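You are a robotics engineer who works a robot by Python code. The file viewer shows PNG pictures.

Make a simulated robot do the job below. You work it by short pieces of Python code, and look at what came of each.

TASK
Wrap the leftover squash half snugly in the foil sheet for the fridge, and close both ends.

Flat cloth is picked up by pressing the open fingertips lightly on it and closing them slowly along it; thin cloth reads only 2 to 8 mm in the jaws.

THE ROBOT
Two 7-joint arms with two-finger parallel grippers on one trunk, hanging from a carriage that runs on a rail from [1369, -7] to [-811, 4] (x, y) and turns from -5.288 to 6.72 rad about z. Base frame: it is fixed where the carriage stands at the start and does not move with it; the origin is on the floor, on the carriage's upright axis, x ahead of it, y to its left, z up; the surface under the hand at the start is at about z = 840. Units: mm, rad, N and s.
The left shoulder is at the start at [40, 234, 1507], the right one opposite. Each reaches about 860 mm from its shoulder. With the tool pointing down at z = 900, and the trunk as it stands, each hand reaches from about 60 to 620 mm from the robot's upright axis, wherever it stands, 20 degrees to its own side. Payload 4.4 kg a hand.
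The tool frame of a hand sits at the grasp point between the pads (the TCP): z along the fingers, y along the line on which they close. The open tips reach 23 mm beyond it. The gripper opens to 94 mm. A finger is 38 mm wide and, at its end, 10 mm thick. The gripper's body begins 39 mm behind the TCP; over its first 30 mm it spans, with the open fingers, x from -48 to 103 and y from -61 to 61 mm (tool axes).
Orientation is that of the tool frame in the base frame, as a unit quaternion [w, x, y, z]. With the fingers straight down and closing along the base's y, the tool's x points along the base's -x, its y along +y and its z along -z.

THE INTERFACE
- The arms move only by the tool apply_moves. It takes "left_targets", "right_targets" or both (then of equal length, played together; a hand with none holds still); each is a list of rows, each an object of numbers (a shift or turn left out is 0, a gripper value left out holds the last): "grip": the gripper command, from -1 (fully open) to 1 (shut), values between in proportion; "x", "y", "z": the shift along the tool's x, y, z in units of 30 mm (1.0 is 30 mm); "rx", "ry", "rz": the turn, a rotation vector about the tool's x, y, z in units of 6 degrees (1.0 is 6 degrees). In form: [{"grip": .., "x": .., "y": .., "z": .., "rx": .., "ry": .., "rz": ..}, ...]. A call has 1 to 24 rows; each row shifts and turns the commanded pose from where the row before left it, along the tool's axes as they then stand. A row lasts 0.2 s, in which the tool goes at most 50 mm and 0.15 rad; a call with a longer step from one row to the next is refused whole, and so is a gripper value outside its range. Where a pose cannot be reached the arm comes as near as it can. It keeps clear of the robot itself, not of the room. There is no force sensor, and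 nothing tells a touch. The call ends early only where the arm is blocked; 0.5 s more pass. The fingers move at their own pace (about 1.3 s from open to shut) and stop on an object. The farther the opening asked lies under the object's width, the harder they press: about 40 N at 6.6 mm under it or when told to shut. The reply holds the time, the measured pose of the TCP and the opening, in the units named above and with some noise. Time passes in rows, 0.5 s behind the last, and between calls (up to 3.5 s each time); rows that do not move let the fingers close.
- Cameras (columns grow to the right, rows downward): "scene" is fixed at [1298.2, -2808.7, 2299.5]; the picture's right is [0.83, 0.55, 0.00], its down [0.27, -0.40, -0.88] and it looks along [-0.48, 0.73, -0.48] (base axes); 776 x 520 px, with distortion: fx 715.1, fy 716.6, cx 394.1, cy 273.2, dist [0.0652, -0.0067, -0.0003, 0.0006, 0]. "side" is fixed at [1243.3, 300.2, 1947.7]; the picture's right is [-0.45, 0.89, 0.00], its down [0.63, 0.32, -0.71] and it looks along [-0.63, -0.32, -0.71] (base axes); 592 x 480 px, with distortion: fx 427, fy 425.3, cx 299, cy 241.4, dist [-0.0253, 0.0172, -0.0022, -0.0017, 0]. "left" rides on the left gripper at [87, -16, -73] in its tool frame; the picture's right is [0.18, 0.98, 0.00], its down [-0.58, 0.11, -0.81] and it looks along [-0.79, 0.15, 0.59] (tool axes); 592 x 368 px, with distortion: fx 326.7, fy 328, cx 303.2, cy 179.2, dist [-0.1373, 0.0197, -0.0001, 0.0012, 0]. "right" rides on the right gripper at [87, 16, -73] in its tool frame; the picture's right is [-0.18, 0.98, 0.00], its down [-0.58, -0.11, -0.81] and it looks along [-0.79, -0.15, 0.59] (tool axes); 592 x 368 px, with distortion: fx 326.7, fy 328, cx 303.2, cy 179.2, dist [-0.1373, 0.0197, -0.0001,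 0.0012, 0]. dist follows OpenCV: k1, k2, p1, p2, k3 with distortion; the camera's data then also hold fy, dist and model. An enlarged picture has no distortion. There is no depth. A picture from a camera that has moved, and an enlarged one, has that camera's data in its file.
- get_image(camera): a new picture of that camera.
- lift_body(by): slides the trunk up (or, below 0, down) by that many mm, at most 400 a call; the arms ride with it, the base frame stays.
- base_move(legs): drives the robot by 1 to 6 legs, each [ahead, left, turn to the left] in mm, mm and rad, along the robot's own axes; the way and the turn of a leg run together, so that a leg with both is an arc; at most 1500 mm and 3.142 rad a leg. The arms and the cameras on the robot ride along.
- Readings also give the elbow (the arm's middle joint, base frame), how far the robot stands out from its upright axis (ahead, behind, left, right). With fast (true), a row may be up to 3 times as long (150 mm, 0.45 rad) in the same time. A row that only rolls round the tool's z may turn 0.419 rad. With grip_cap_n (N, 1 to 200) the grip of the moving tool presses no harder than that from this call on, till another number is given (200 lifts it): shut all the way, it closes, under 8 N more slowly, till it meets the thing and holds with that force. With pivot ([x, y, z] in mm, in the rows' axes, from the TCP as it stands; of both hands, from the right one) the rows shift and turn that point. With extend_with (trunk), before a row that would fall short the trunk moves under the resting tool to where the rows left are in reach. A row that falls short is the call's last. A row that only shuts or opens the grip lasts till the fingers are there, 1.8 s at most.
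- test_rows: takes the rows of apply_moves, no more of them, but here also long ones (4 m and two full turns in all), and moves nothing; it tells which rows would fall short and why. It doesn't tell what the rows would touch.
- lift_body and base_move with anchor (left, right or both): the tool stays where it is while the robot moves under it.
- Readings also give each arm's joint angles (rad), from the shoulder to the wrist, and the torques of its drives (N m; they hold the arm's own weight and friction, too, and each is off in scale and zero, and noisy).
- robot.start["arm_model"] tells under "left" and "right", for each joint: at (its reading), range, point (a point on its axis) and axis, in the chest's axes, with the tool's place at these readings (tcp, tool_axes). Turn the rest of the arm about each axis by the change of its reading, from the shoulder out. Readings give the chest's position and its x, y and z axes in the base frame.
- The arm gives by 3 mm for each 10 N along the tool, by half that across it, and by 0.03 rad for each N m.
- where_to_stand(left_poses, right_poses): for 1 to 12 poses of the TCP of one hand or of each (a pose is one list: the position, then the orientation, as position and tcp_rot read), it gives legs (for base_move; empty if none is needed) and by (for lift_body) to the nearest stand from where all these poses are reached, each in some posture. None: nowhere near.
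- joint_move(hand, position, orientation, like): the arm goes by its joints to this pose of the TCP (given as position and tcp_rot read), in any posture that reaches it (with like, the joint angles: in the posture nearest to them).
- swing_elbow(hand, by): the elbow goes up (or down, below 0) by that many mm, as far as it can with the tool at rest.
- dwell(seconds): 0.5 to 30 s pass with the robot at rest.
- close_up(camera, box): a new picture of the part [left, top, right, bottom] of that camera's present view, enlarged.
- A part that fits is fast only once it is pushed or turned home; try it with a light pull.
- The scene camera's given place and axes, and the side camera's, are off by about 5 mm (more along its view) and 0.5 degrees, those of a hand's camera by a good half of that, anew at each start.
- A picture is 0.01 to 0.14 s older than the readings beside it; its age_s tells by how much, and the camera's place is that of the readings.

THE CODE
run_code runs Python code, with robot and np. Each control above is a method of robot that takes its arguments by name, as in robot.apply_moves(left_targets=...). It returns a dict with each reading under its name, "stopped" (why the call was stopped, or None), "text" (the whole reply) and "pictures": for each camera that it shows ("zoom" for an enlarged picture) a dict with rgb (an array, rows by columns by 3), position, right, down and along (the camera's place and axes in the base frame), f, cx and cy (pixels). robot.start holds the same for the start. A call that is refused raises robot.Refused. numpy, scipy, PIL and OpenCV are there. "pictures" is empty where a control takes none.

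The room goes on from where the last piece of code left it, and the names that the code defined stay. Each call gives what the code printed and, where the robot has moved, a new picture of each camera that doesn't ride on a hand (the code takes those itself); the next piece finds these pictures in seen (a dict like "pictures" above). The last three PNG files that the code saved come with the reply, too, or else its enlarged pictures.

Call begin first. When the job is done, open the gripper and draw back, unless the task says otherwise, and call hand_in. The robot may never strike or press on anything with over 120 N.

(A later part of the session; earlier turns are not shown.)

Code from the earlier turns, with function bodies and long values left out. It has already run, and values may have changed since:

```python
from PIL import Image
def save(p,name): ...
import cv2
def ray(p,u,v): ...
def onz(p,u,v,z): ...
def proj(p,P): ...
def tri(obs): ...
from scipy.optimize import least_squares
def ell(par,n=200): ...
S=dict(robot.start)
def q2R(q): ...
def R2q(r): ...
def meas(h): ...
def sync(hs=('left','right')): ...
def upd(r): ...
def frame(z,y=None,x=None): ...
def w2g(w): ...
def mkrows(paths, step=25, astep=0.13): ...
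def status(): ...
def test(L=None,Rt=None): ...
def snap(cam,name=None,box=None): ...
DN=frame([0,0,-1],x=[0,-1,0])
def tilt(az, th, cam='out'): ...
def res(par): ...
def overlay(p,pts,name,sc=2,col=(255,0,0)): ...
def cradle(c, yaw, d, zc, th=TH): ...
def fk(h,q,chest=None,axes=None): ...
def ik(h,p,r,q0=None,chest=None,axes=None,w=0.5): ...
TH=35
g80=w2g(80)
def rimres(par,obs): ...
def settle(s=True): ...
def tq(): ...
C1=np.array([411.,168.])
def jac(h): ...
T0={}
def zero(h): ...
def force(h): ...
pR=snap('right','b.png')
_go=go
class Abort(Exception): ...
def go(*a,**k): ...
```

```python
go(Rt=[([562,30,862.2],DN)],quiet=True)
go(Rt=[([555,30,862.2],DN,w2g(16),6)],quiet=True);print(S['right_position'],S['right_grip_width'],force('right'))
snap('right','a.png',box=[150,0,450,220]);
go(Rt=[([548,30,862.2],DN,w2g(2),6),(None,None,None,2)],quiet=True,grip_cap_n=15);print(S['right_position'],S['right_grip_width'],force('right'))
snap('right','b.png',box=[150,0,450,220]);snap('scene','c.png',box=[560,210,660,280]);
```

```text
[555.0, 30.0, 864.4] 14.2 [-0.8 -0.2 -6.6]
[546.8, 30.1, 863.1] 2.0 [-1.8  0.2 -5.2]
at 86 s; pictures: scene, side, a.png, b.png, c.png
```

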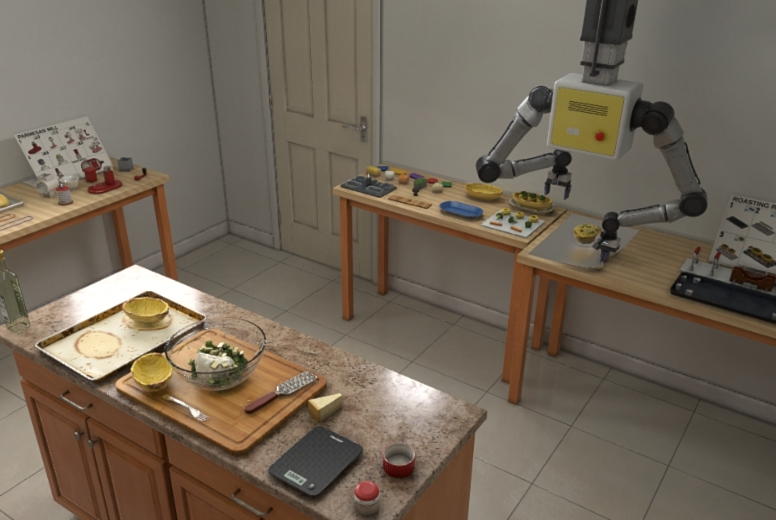

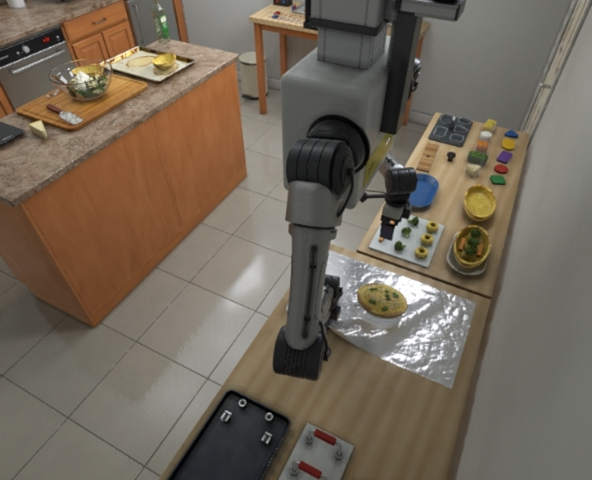

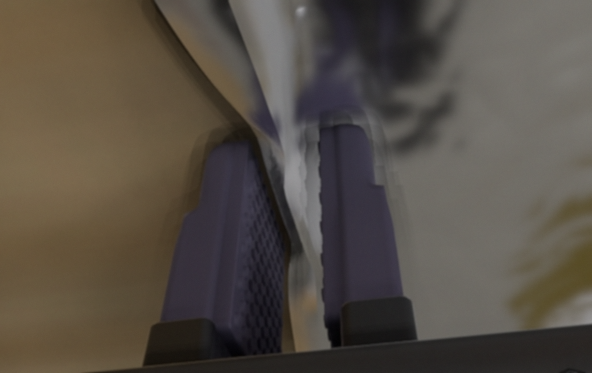

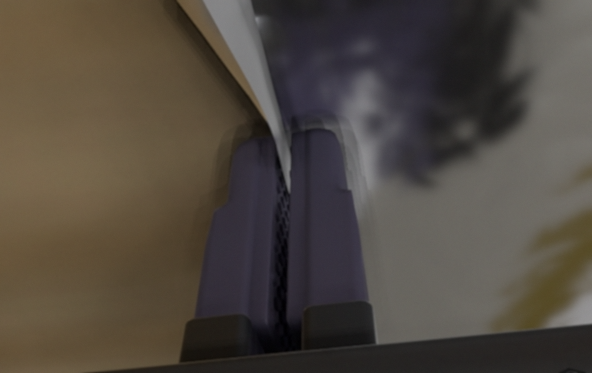

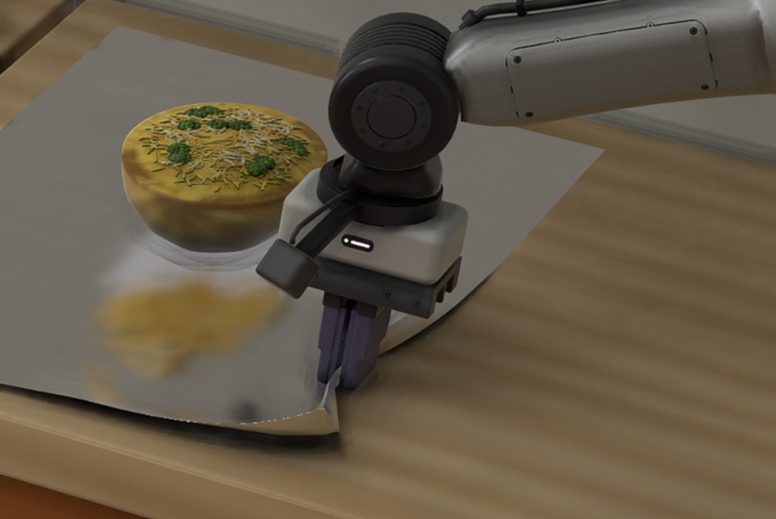

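```python
CAM={'left':(np.array([87,-16,-73.]),np.array([.18,.98,0]),np.array([-.58,.11,-.81]),np.array([-.79,.15,.59])),
     'right':(np.array([87,16,-73.]),np.array([-.18,.98,0]),np.array([-.58,-.11,-.81]),np.array([-.79,-.15,.59]))}
def lookpose(h,target,az,el,dist,v=65):
    c,rt,dn,al=CAM[h];ray_t=al+dn*(v-179)/328+rt*(-7/327);ray_t/=np.linalg.norm(ray_t)
    def f(x):
        d=tilt(x[0],x[1]).apply(ray_t);a,e=np.radians([az,el])
        return d-np.array([np.cos(a)*np.cos(e),np.sin(a)*np.cos(e),-np.sin(e)])
    x=least_squares(f,[az,56-el]).x;r=tilt(*x)
    cam=np.array(target)-dist*r.apply(ray_t)
    return (cam-r.apply(c)).round(1),r
def view(h,name,sc=1.5,crop=True):
    p=snap(h);im=np.ascontiguousarray(p['rgb'][:250][::-1,::-1] if crop else p['rgb'][::-1,::-1]).astype(np.uint8)
    im=cv2.resize(im,None,fx=sc,fy=sc,interpolation=cv2.INTER_CUBIC);Image.fromarray(im).save(name);p['_sc']=sc;p['_h']=250 if crop else 368;return p
def uv(p,x,y):
    return (591-((x+.5)/p['_sc']-.5),p['_h']-1-((y+.5)/p['_sc']-.5))
lk=lookpose('left',[550,30,850],15,30,330);print(lk[0],ik('left',*lk))
go(L=[(lk[0],lk[1],-1)],step=25)
pL=view('left','a.png',2)
```

```text
[380.  -10.4 986.9] (array([-0.18,  0.62, -1.55,  2.17, -0.24, -1.11,  0.15]), 0.0, array([ -14.,  -25., 1170.]))
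left [380.2 -11.6 987.6] err [ 0.2 -1.2  0.7] ang 0.2 w 93.3 elb [-14.8, -25.7, 1170.3] q [-0.19  0.62 -1.54  2.18 -0.24 -1.11  0.14]
right [546.4  30.2 863.1] err [-1.6  0.2  0.9] ang 0.5 w 2.0 elb [833.5, 97.1, 1167.7] q [ 0.19  0.61 -1.85  1.85  0.03 -1.21  1.8 ]
at 89 s; pictures: scene, side, a.png
```

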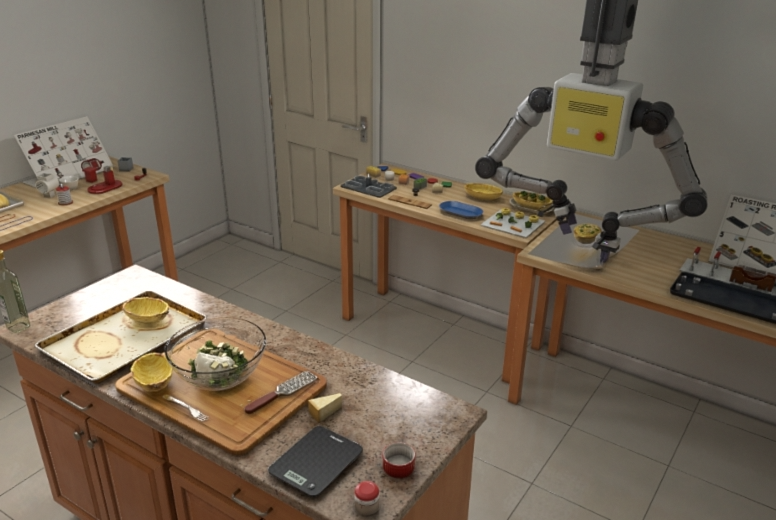

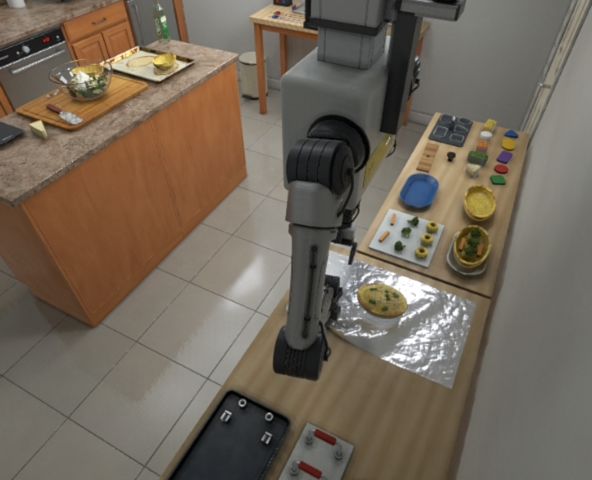

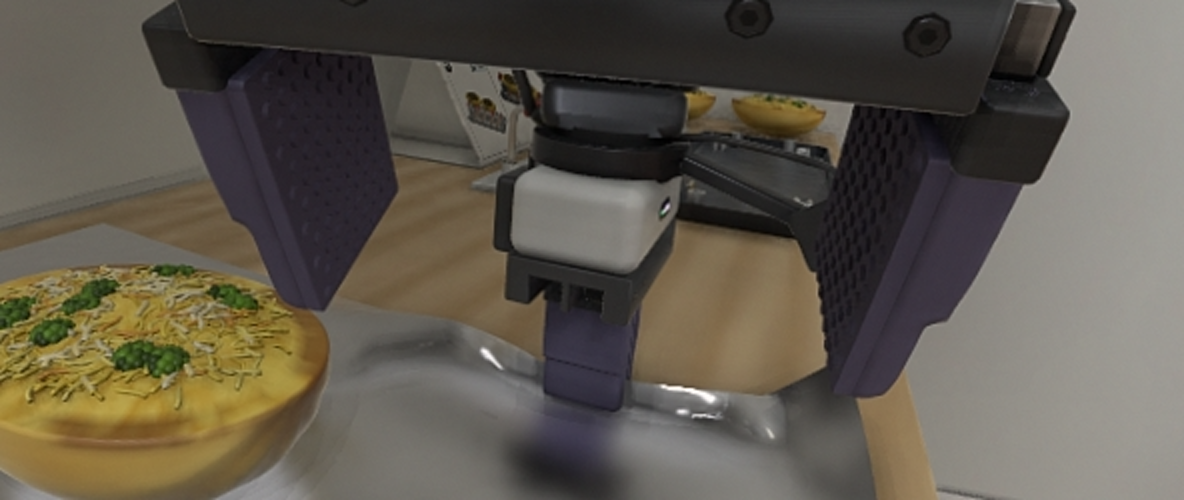

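```python
go(Rt=[(None,None,1)],quiet=True,grip_cap_n=15);print(S['right_grip_width'])
go(Rt=[([545,30,885],DN),([532,30,910],DN),([515,30,930],DN)],step=8);print(force('right'))
pL=view('left','a.png',2);snap('scene','c.png',box=[520,195,670,290]);view('right','b.png');
```

```text
1.8
left [380.  -11.9 988.1] err [ 0.  -1.5  1.2] ang 0.2 w 93.3 elb [-17.6, -27.1, 1171.5] q [-0.19  0.62 -1.54  2.18 -0.24 -1.11  0.15]
right [513.9  27.9 931.5] err [-1.1 -2.1  1.5] ang 0.3 w 1.8 elb [825.2, 101.6, 1164.2] q [ 0.21  0.58 -1.85  2.06  0.04 -1.45  1.81]
[-2.3  0.4 -1.5]
at 93 s; pictures: scene, side, a.png, c.png, b.png
```

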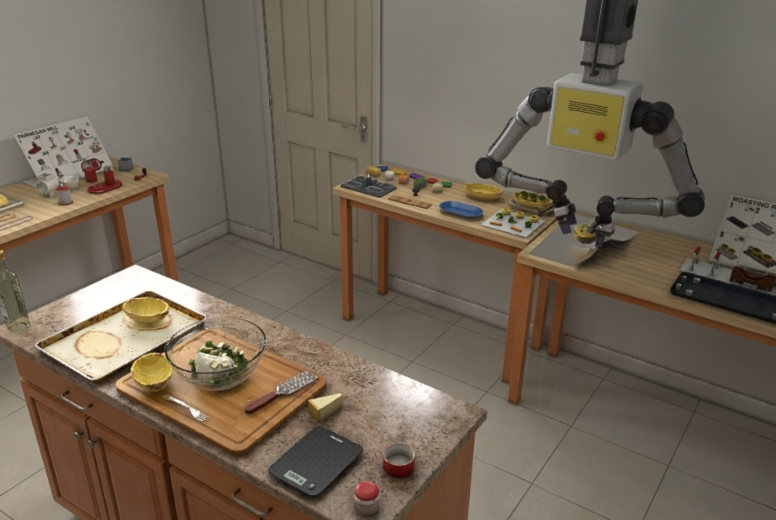

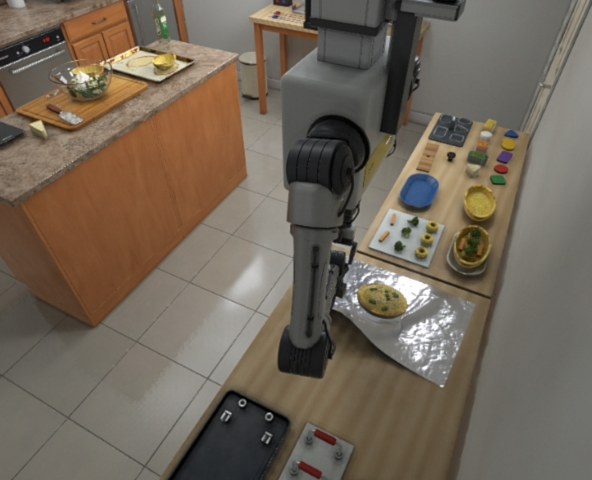

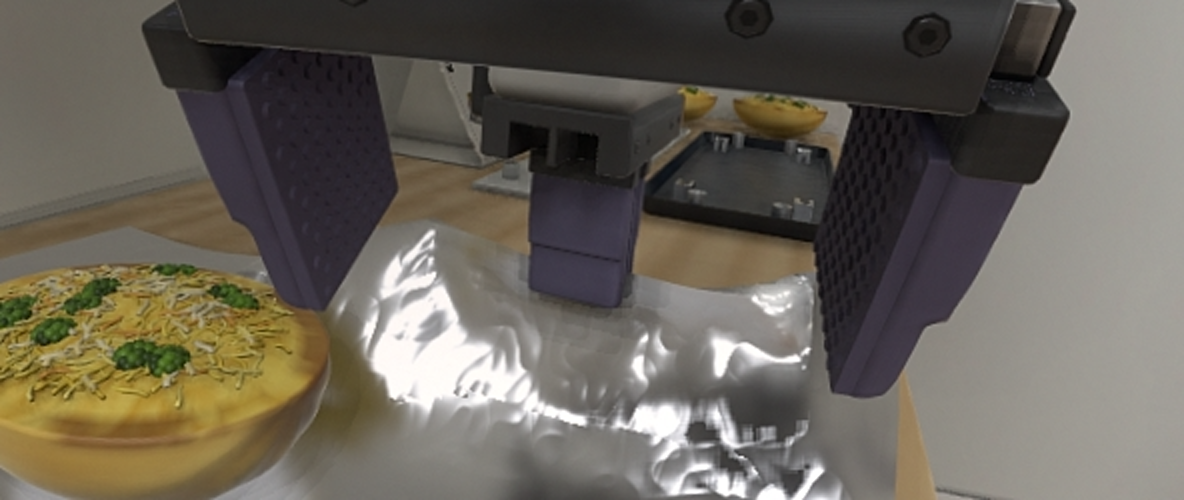

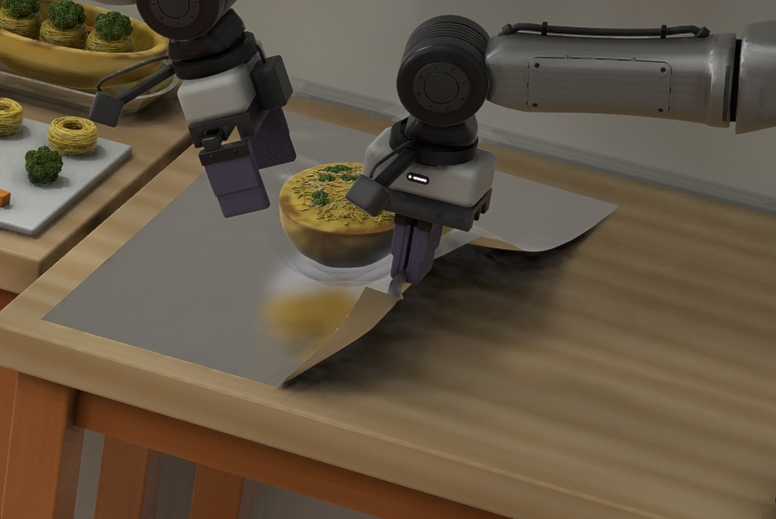

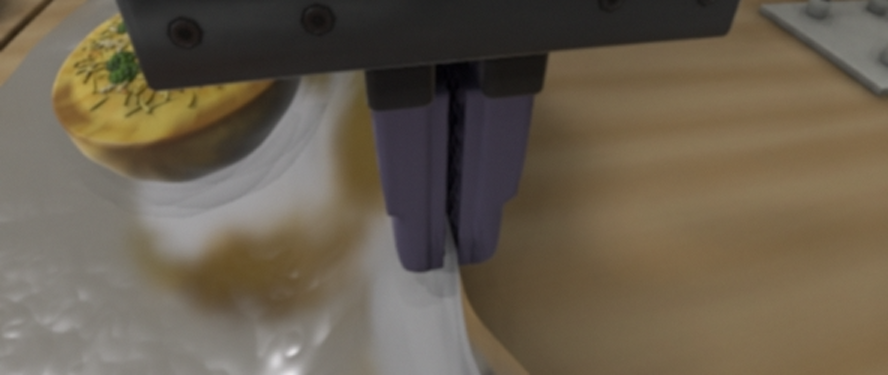

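```python
go(Rt=[(None,None,w2g(20))],quiet=True)
go(Rt=[([520,30,975],DN),([600,40,1010],DN)],step=12)
pL=view('left','a.png',2);snap('scene','c.png',box=[520,195,670,290]);
lk=lookpose('right',[530,100,880],130,25,330);print(lk[0],ik('right',*lk))
go(Rt=[(lk[0],lk[1],-1)],step=25)
pR=view('right','b.png',2)
```

```text
left [379.8 -11.9 988.1] err [-0.2 -1.5  1.2] ang 0.2 w 93.3 elb [-17.4, -29.6, 1169.3] q [-0.19  0.62 -1.54  2.18 -0.24 -1.1   0.15]
right [ 601.    39.  1011.3] err [ 1.  -1.   1.3] ang 0.3 w 19.8 elb [915.2, 102.9, 1235.8] q [ 0.26  0.88 -1.88  2.39  0.02 -1.48  1.77]
[ 649.7  -42.1 1001.6] (array([ 0.22,  1.04, -2.31,  2.18, -1.02, -1.13,  1.52]), 0.0, array([ 956.,   69., 1280.]))
left [379.3 -11.  988.8] err [-0.7 -0.6  1.9] ang 0.2 w 93.3 elb [-15.9, -26.6, 1171.0] q [-0.19  0.62 -1.54  2.18 -0.24 -1.11  0.15]
right [ 649.6  -41.9 1001.8] err [-0.1  0.2  0.2] ang 0.8 w 93.9 elb [963.5, 50.9, 1287.5] q [ 0.12  1.08 -2.18  2.18 -1.04 -1.06  1.48]
at 98 s; pictures: scene, side, a.png, c.png, b.png
```

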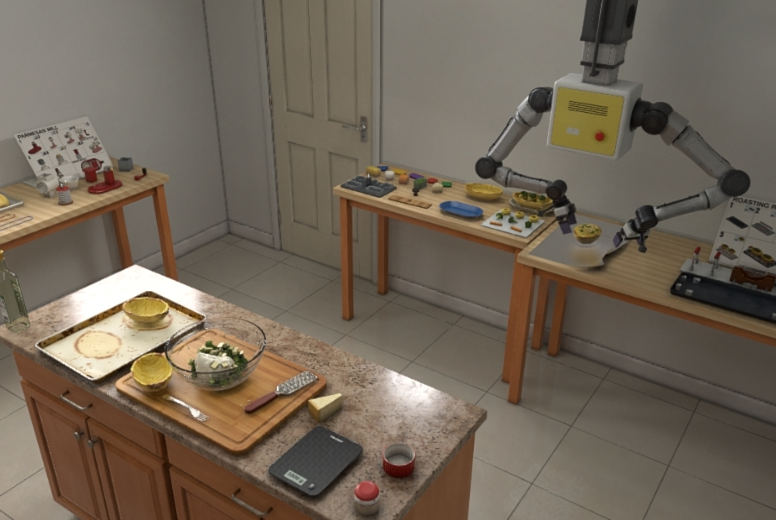

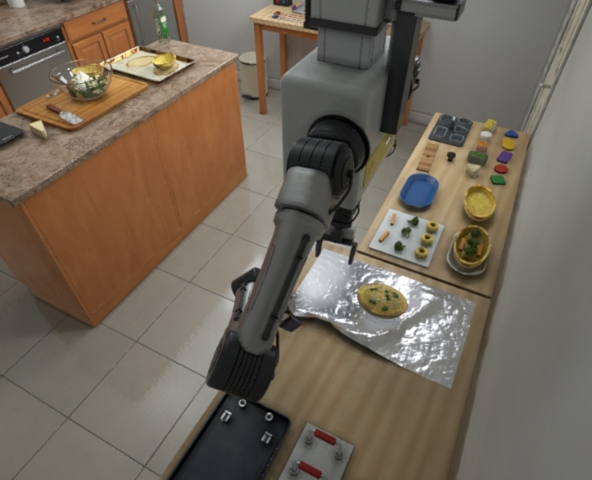

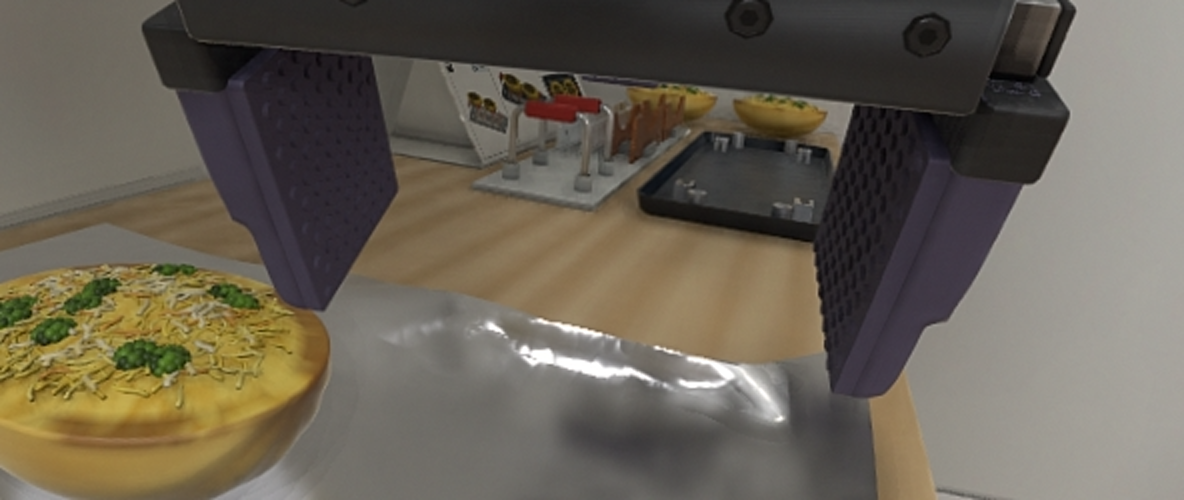

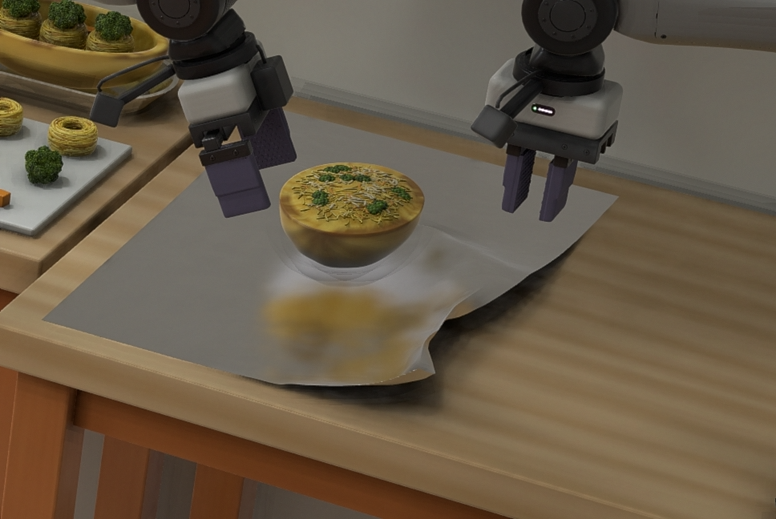

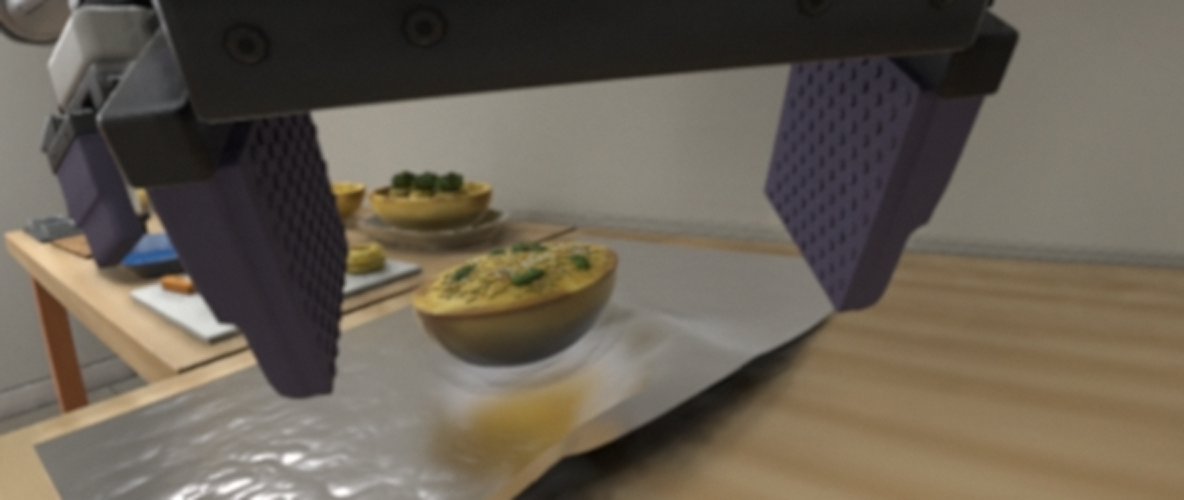

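```python
go(L=[([290,130,1030],DN)],Rt=[([540,130,1030],DN)],step=25);settle()
for yw in (45,60,90,120,135):
    c=cradle([411,168],yw,42,866,35)
    print(yw,[ik(h,*c[h],q0=[-.2,.4,-.8,1.8,.5,-1,2.3]) for h in('left','right')])
pL=view('left','a.png',2);pR=view('right','b.png',2)
```

```text
left [ 290.3  128.8 1030.8] err [ 0.3 -1.2  0.8] ang 0.1 w 93.3 elb [22.2, -57.8, 1159.4] q [-0.33  0.49 -0.87  2.35  0.04 -1.77  0.96]
right [ 537.9  128.4 1032.8] err [-2.1 -1.6  2.8] ang 0.4 w 93.9 elb [864.6, 141.5, 1200.2] q [ 0.33  0.71 -1.61  2.37  0.3  -1.64  1.64]
45 [(array([ 0.09,  0.36, -0.96,  1.5 ,  0.93, -1.27,  1.47]), 0.0, array([  69.,   84., 1132.])), (array([-0.73,  0.04, -0.37,  1.76,  0.15, -0.52,  2.5 ]), 0.0, array([ 649., -189., 1191.]))]
60 [(array([-0.01,  0.42, -0.92,  1.59,  0.9 , -1.12,  1.67]), 0.0, array([  45.,   50., 1136.])), (array([-0.59,  0.26, -0.54,  1.77,  0.29, -0.61,  2.47]), 0.0, array([ 726., -139., 1168.]))]
90 [(array([-0.24,  0.48, -0.83,  1.72,  0.68, -0.8 ,  2.13]), 0.0, array([  26.,  -26., 1149.])), (array([-0.25,  0.48, -0.82,  1.73,  0.67, -0.79,  2.15]), 0.0, array([ 799.,  -21., 1151.]))]
120 [(array([-0.57,  0.26, -0.56,  1.77,  0.29, -0.62,  2.47]), 0.0, array([  97., -141., 1166.])), (array([-0.02,  0.43, -0.91,  1.6 ,  0.9 , -1.1 ,  1.68]), 0.0, array([ 780.,   54., 1138.]))]
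135 [(array([-0.72,  0.05, -0.39,  1.76,  0.15, -0.53,  2.5 ]), 0.0, array([ 173., -191., 1188.])), (array([ 0.08,  0.37, -0.95,  1.52,  0.93, -1.26,  1.48]), 0.0, array([ 757.,   88., 1133.]))]
at 102 s; pictures: scene, side, a.png, b.png
```

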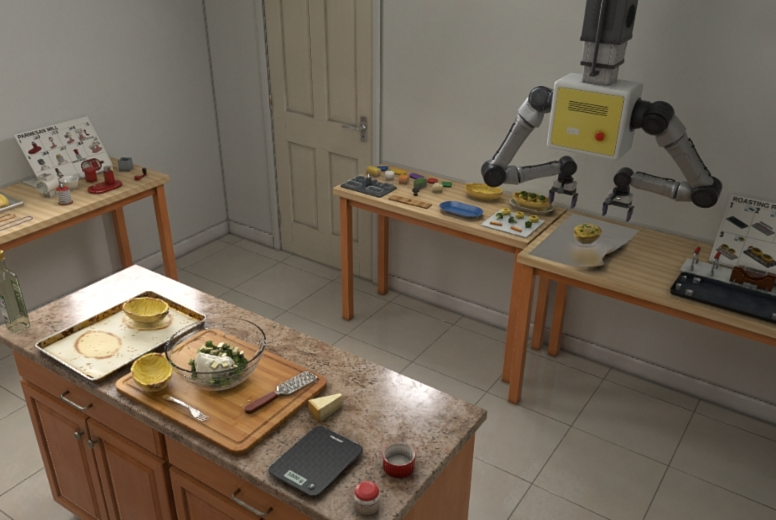

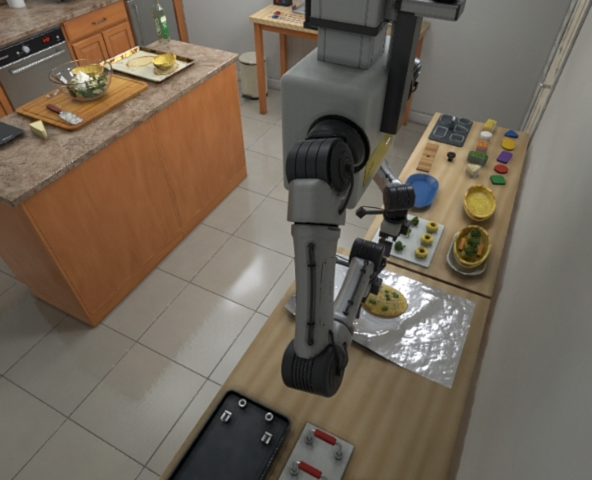

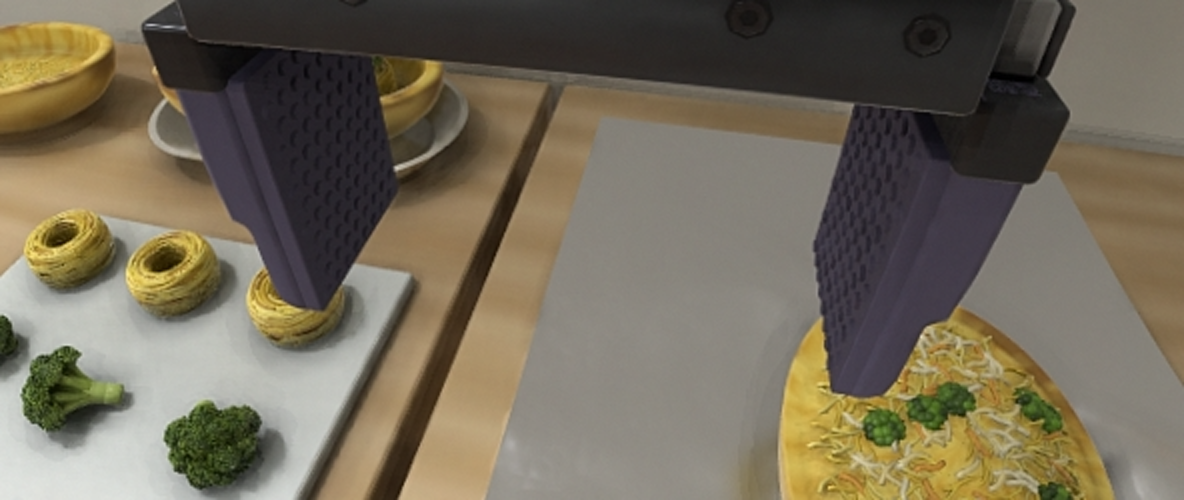

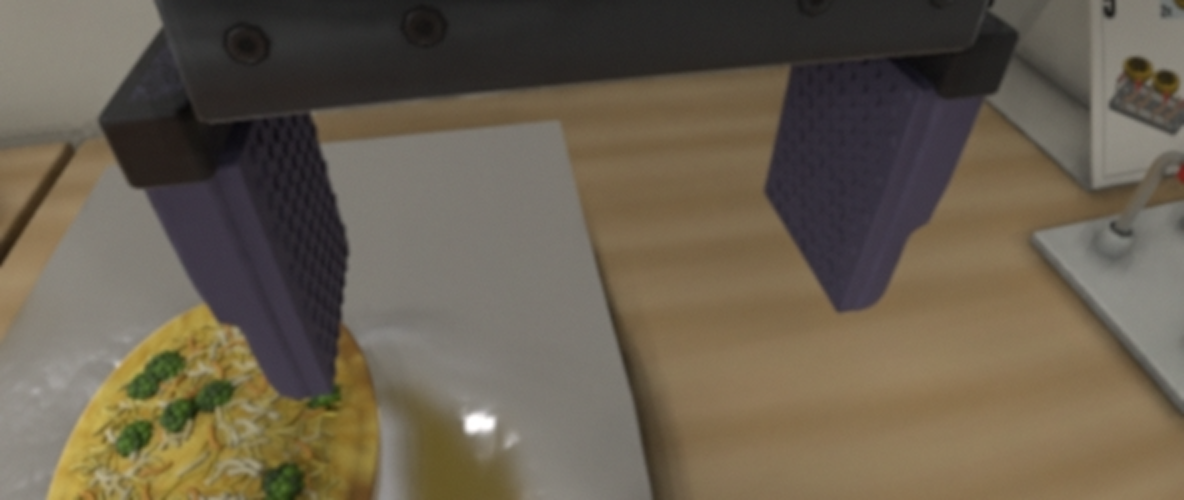

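```python
def cr(c,yw,d,zc,st,g=None,th=35,quiet=True):
    k=cradle(c,yw,d,zc,th);go(L=[k['left']+(g,)],Rt=[k['right']+(g,)],step=st,quiet=quiet)
cr(C1,90,95,985,25,g80);settle()
cr(C1,90,64,915,15);settle()
pL=snap('left');pR=snap('right')
E=ell([411,168,894,79,58.3,np.pi/2],200)
overlay(pL,E,'a.png');overlay(pR,E,'b.png');status()
```

```text
left [316.4 168.8 921. ] err [0. 0. 0.] ang 0.0 w 80.2 elb [169.0, -136.8, 1154.0] q [-0.56  0.04 -0.17  1.91  0.57 -1.3   1.58]
right [501.3 168.6 923.7] err [0. 0. 0.] ang 0.0 w 80.2 elb [863.4, 34.3, 1183.0] q [-0.07  0.7  -1.09  1.92  0.62 -0.73  2.49]
at 109 s; pictures: scene, side, a.png, b.png
```

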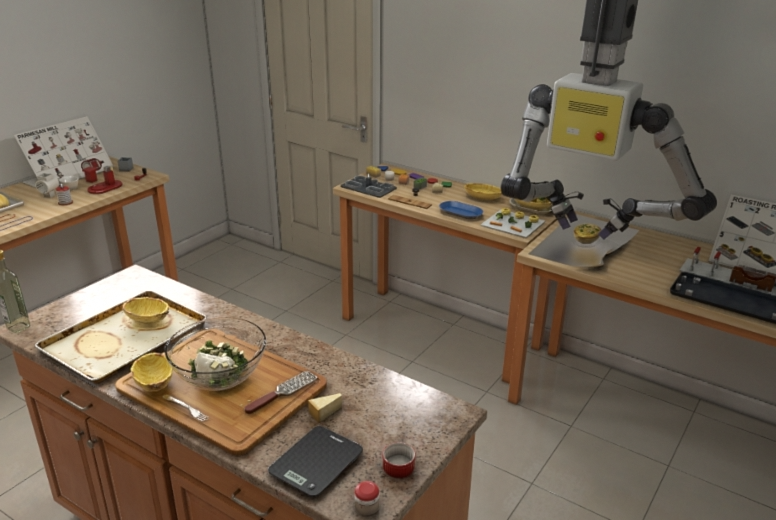

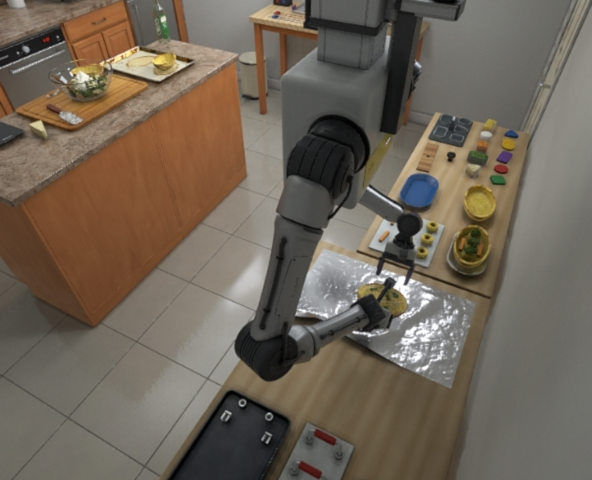

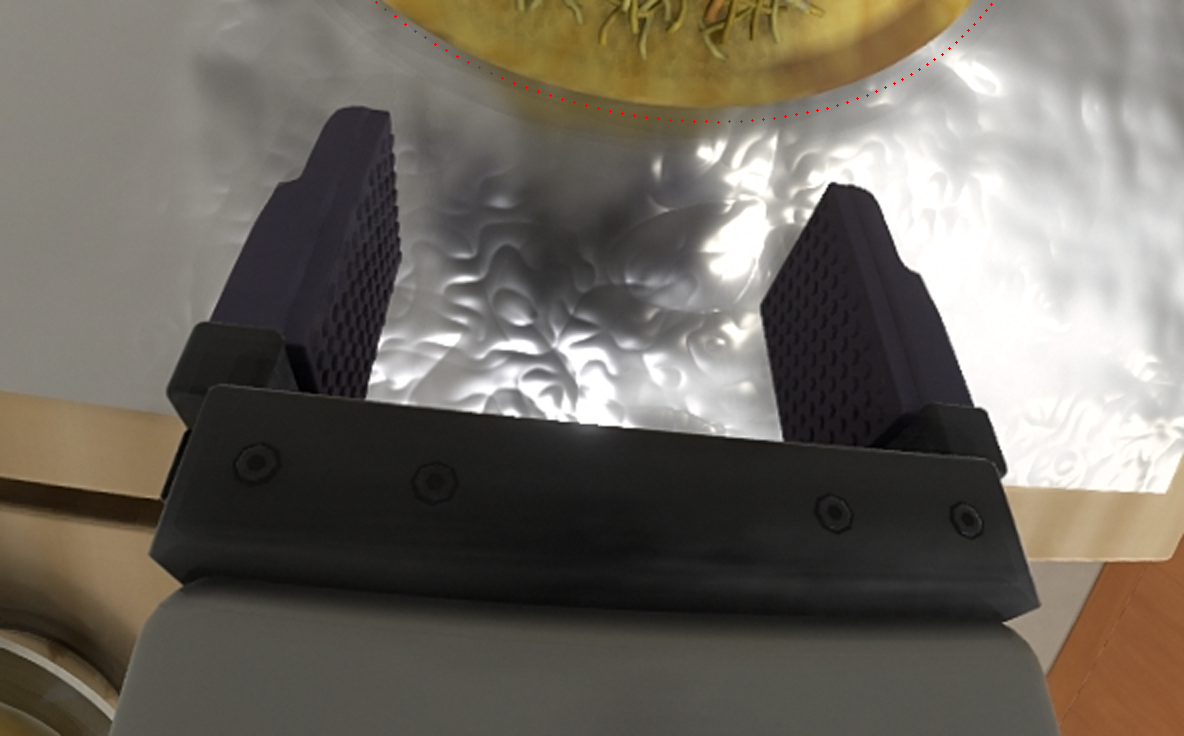

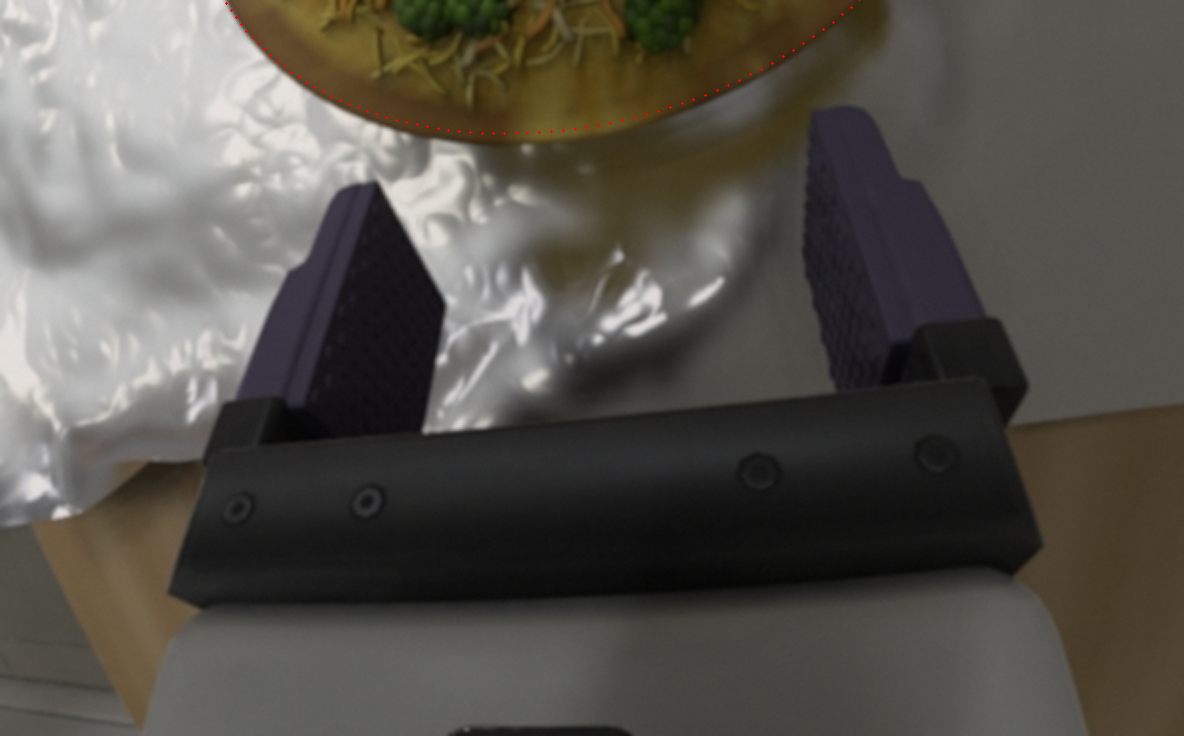

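```python
C1=np.array([413.3,168.])
cr(C1,90,60,869,10);settle();zero('left');zero('right')
cr(C1,90,48,868,4);cr(C1,90,40.5,868,2);status();print(force('left'),force('right'))
cr(C1,90,40.5,886,3);status();print(force('left'),force('right'))
def turn(c0,c1,y0,y1,d,zc,n=20,th=35):
    Ls=[];Rs=[]
    for t in np.linspace(0,1,n+1)[1:]:
        u=3*t*t-2*t**3;k=cradle(np.array(c0)+(np.array(c1)-np.array(c0))*u,y0+(y1-y0)*u,d,zc,th);Ls.append(k['left']);Rs.append(k['right'])
    test(L=Ls,Rt=Rs);return Ls,Rs
Ls,Rs=turn(C1,C1,90,45,40.5,886)
snap('scene','c.png',box=[520,195,670,290]);
```

```text
left [342.8 168.5 875.8] err [-1.2  0.5 -0.1] ang 0.8 w 80.7 elb [185.4, -123.0, 1146.3] q [-0.52 -0.01 -0.2   1.74  0.53 -1.18  1.52]
right [486.5 167.  874.2] err [ 3.9 -1.  -1.7] ang 0.8 w 80.3 elb [837.3, 39.9, 1164.3] q [-0.05  0.61 -1.14  1.74  0.61 -0.65  2.46]
[9.4 0.7 0.7] [-7.2 -0.4  4. ]
left [342.4 168.8 893. ] err [-1.6  0.8 -0.9] ang 0.8 w 80.7 elb [190.9, -129.5, 1150.5] q [-0.54 -0.01 -0.2   1.8   0.52 -1.22  1.55]
right [486.7 166.1 893.8] err [ 4.1 -1.9 -0.1] ang 0.9 w 80.3 elb [843.2, 39.9, 1165.2] q [-0.06  0.63 -1.12  1.81  0.59 -0.7   2.49]
[ 8.3 -1.4  3.3] [-5.6 -0.5  5.1]
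every row is in reach
at 115 s; pictures: scene, side, c.png
```

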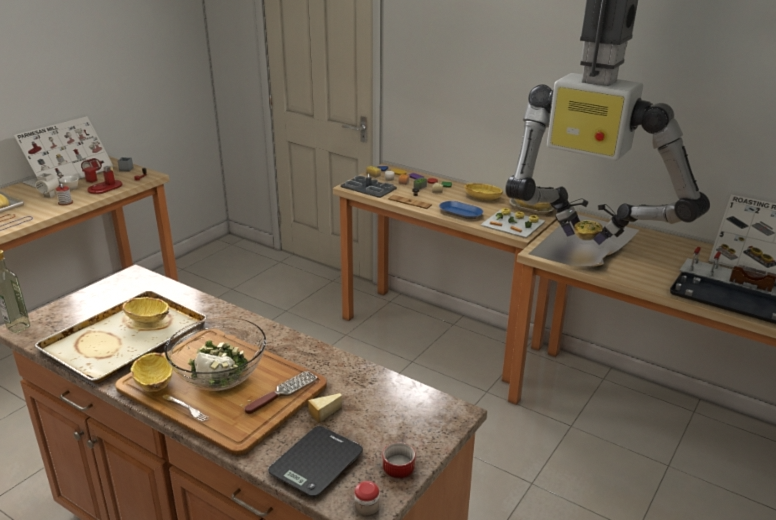

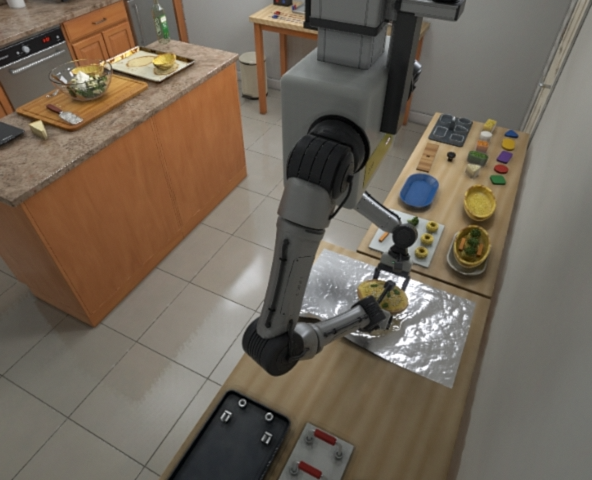

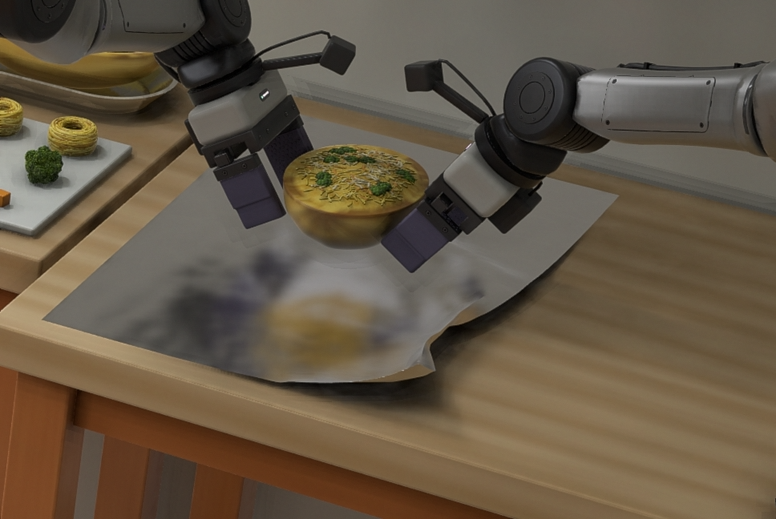

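```python
go(L=Ls,Rt=Rs,step=7)
cr(C1,45,40.5,872,4);cr(C1,45,40.5,867.5,2);status()
cr(C1,45,47,868,2);cr(C1,45,66,871,5);cr(C1,45,85,935,15)
Ls,Rs=turn(C1,C1,45,135,85,935,n=16)
go(L=Ls,Rt=Rs,step=25);settle()
cr(C1,135,74,915,10);settle()
pL=snap('left');pR=snap('right')
E=ell([C1[0],C1[1],894,79,58.3,np.pi/4],200)
overlay(pL,E,'a.png');overlay(pR,E,'b.png');status()
```

```text
left [363.1 216.8 892.9] err [-1.2 -0.2 -1. ] ang 0.9 w 80.7 elb [155.5, 2.2, 1116.8] q [-0.16  0.1  -0.48  1.59  0.57 -1.6   1.22]
right [465.2 116.4 893.5] err [ 2.9 -2.6 -0.4] ang 0.6 w 80.3 elb [661.1, -194.6, 1197.1] q [-0.76  0.07 -0.4   1.84  0.09 -0.57  2.58]
left [364.5 218.8 875.7] err [0.2 1.8 0.3] ang 0.8 w 80.7 elb [157.2, 6.6, 1113.6] q [-0.15  0.09 -0.48  1.52  0.57 -1.56  1.19]
right [465.4 117.3 875.7] err [ 3.1 -1.7  0.3] ang 0.8 w 80.2 elb [656.4, -186.7, 1188.3] q [-0.73  0.06 -0.39  1.78  0.11 -0.53  2.57]
every row is in reach
left [333.5  87.1 942.8] err [ 0.6 -0.5 -0.1] ang 0.5 w 80.1 elb [251.2, -251.1, 1256.6] q [-0.98 -0.18 -0.14  2.04  0.39 -0.71  1.97]
right [494.8 246.5 942.3] err [ 1.1 -1.9 -0.6] ang 0.3 w 79.8 elb [802.4, 113.7, 1154.1] q [ 0.15  0.51 -0.94  1.74  1.04 -1.37  1.6 ]
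left [339.   96.1 921.9] err [0. 0. 0.] ang 0.0 w 80.1 elb [239.8, -239.8, 1240.5] q [-0.92 -0.15 -0.16  1.96  0.39 -0.68  2.02]
right [486.  241.5 923.4] err [0. 0. 0.] ang 0.0 w 79.8 elb [792.7, 109.6, 1148.4] q [ 0.14  0.48 -0.96  1.68  1.01 -1.33  1.57]
at 133 s; pictures: scene, side, a.png, b.png
```

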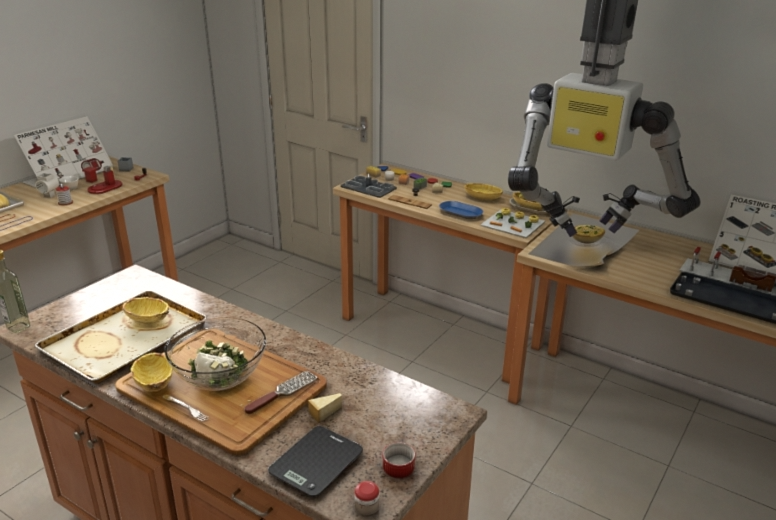

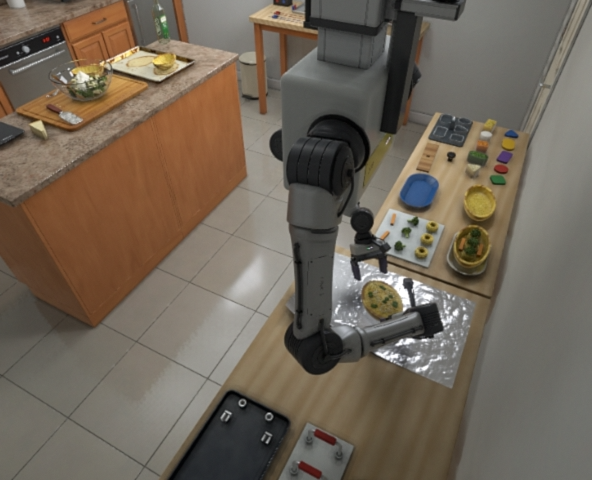

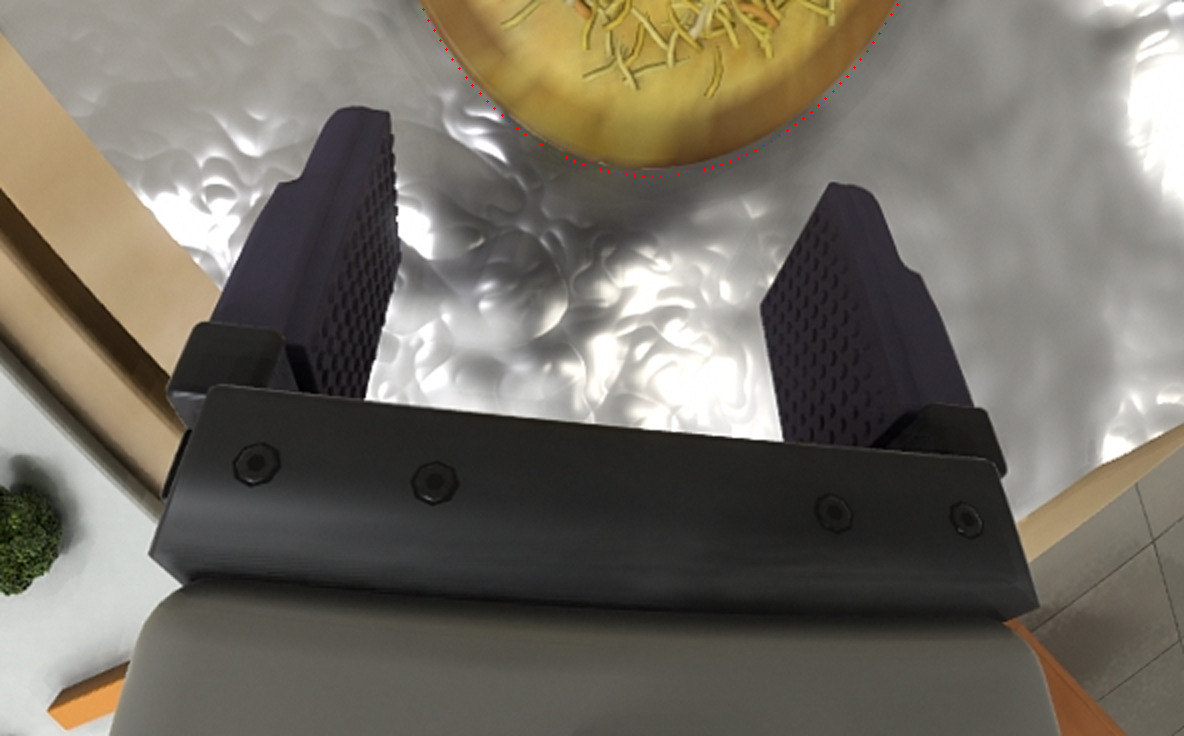

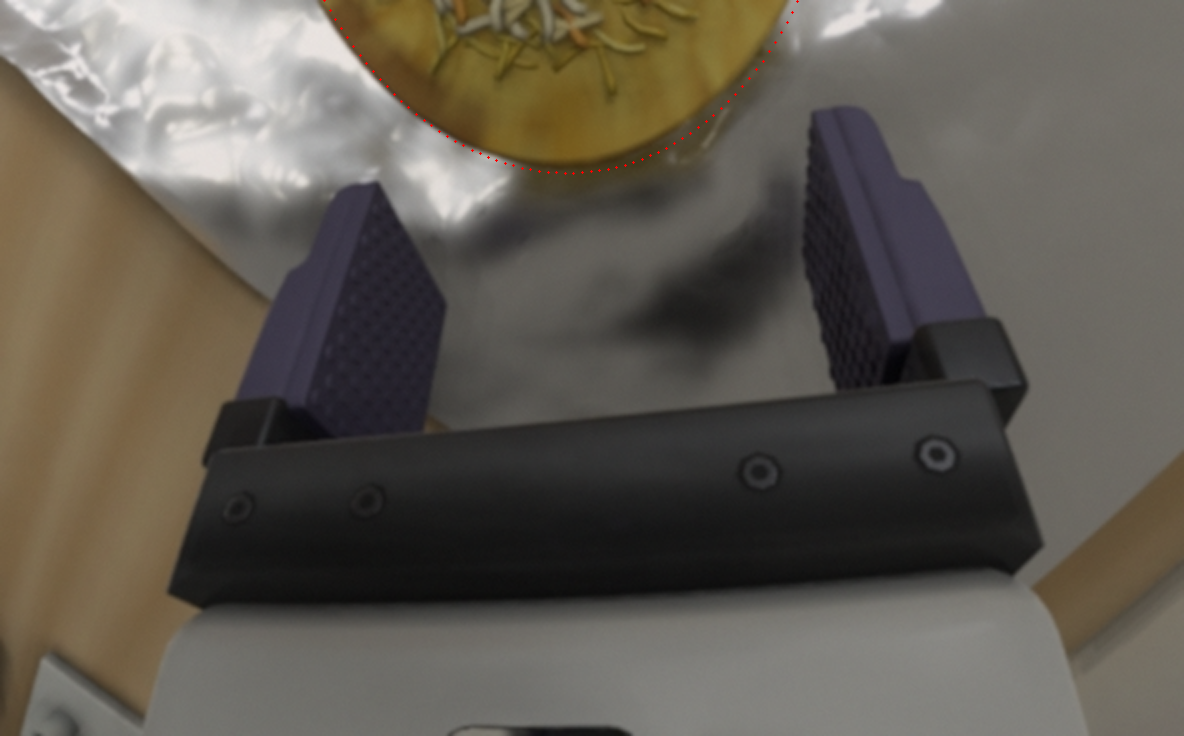

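```python
cr(C1,135,74,869,10,w2g(66));cr(C1,135,62,868,4);settle();zero('left');zero('right')
for d in (58,56,54.5,53,51.5,50,48.5):
    cr(C1,135,d,868,2);fl,fr=force('left'),force('right');print(d,fl,fr,S['left_grip_width'])
    if (np.hypot(*fl[:2])+np.hypot(*fr[:2]))/2>7: break
DD=d
cr(C1,135,DD,886,3);status();print(force('left'),force('right'))
snap('scene','c.png',box=[520,195,670,290]);
```

```text
58 [-0.1 -0.2  0.2] [ 0.3 -0.5  0.6] 65.9
56 [3.1 2.  0.1] [-0.2 -2.4  4.2] 65.9
54.5 [5.9 3.3 3.4] [-2.9 -5.2  4.6] 66.0
53 [5.5 4.8 1.7] [-3.4 -5.8  4.4] 66.2
left [353.2 105.8 893.5] err [-2.3 -4.4 -0.4] ang 0.5 w 66.2 elb [246.7, -219.3, 1218.1] q [-0.84 -0.16 -0.18  1.84  0.35 -0.62  2.05]
right [472.5 227.6 894.8] err [1.4 1.8 0.9] ang 0.5 w 66.1 elb [776.2, 99.6, 1140.0] q [ 0.11  0.43 -0.98  1.59  0.96 -1.28  1.54]
[4.6 4.6 2.4] [-3.7 -4.6  1.1]
at 143 s; pictures: scene, side, c.png
```

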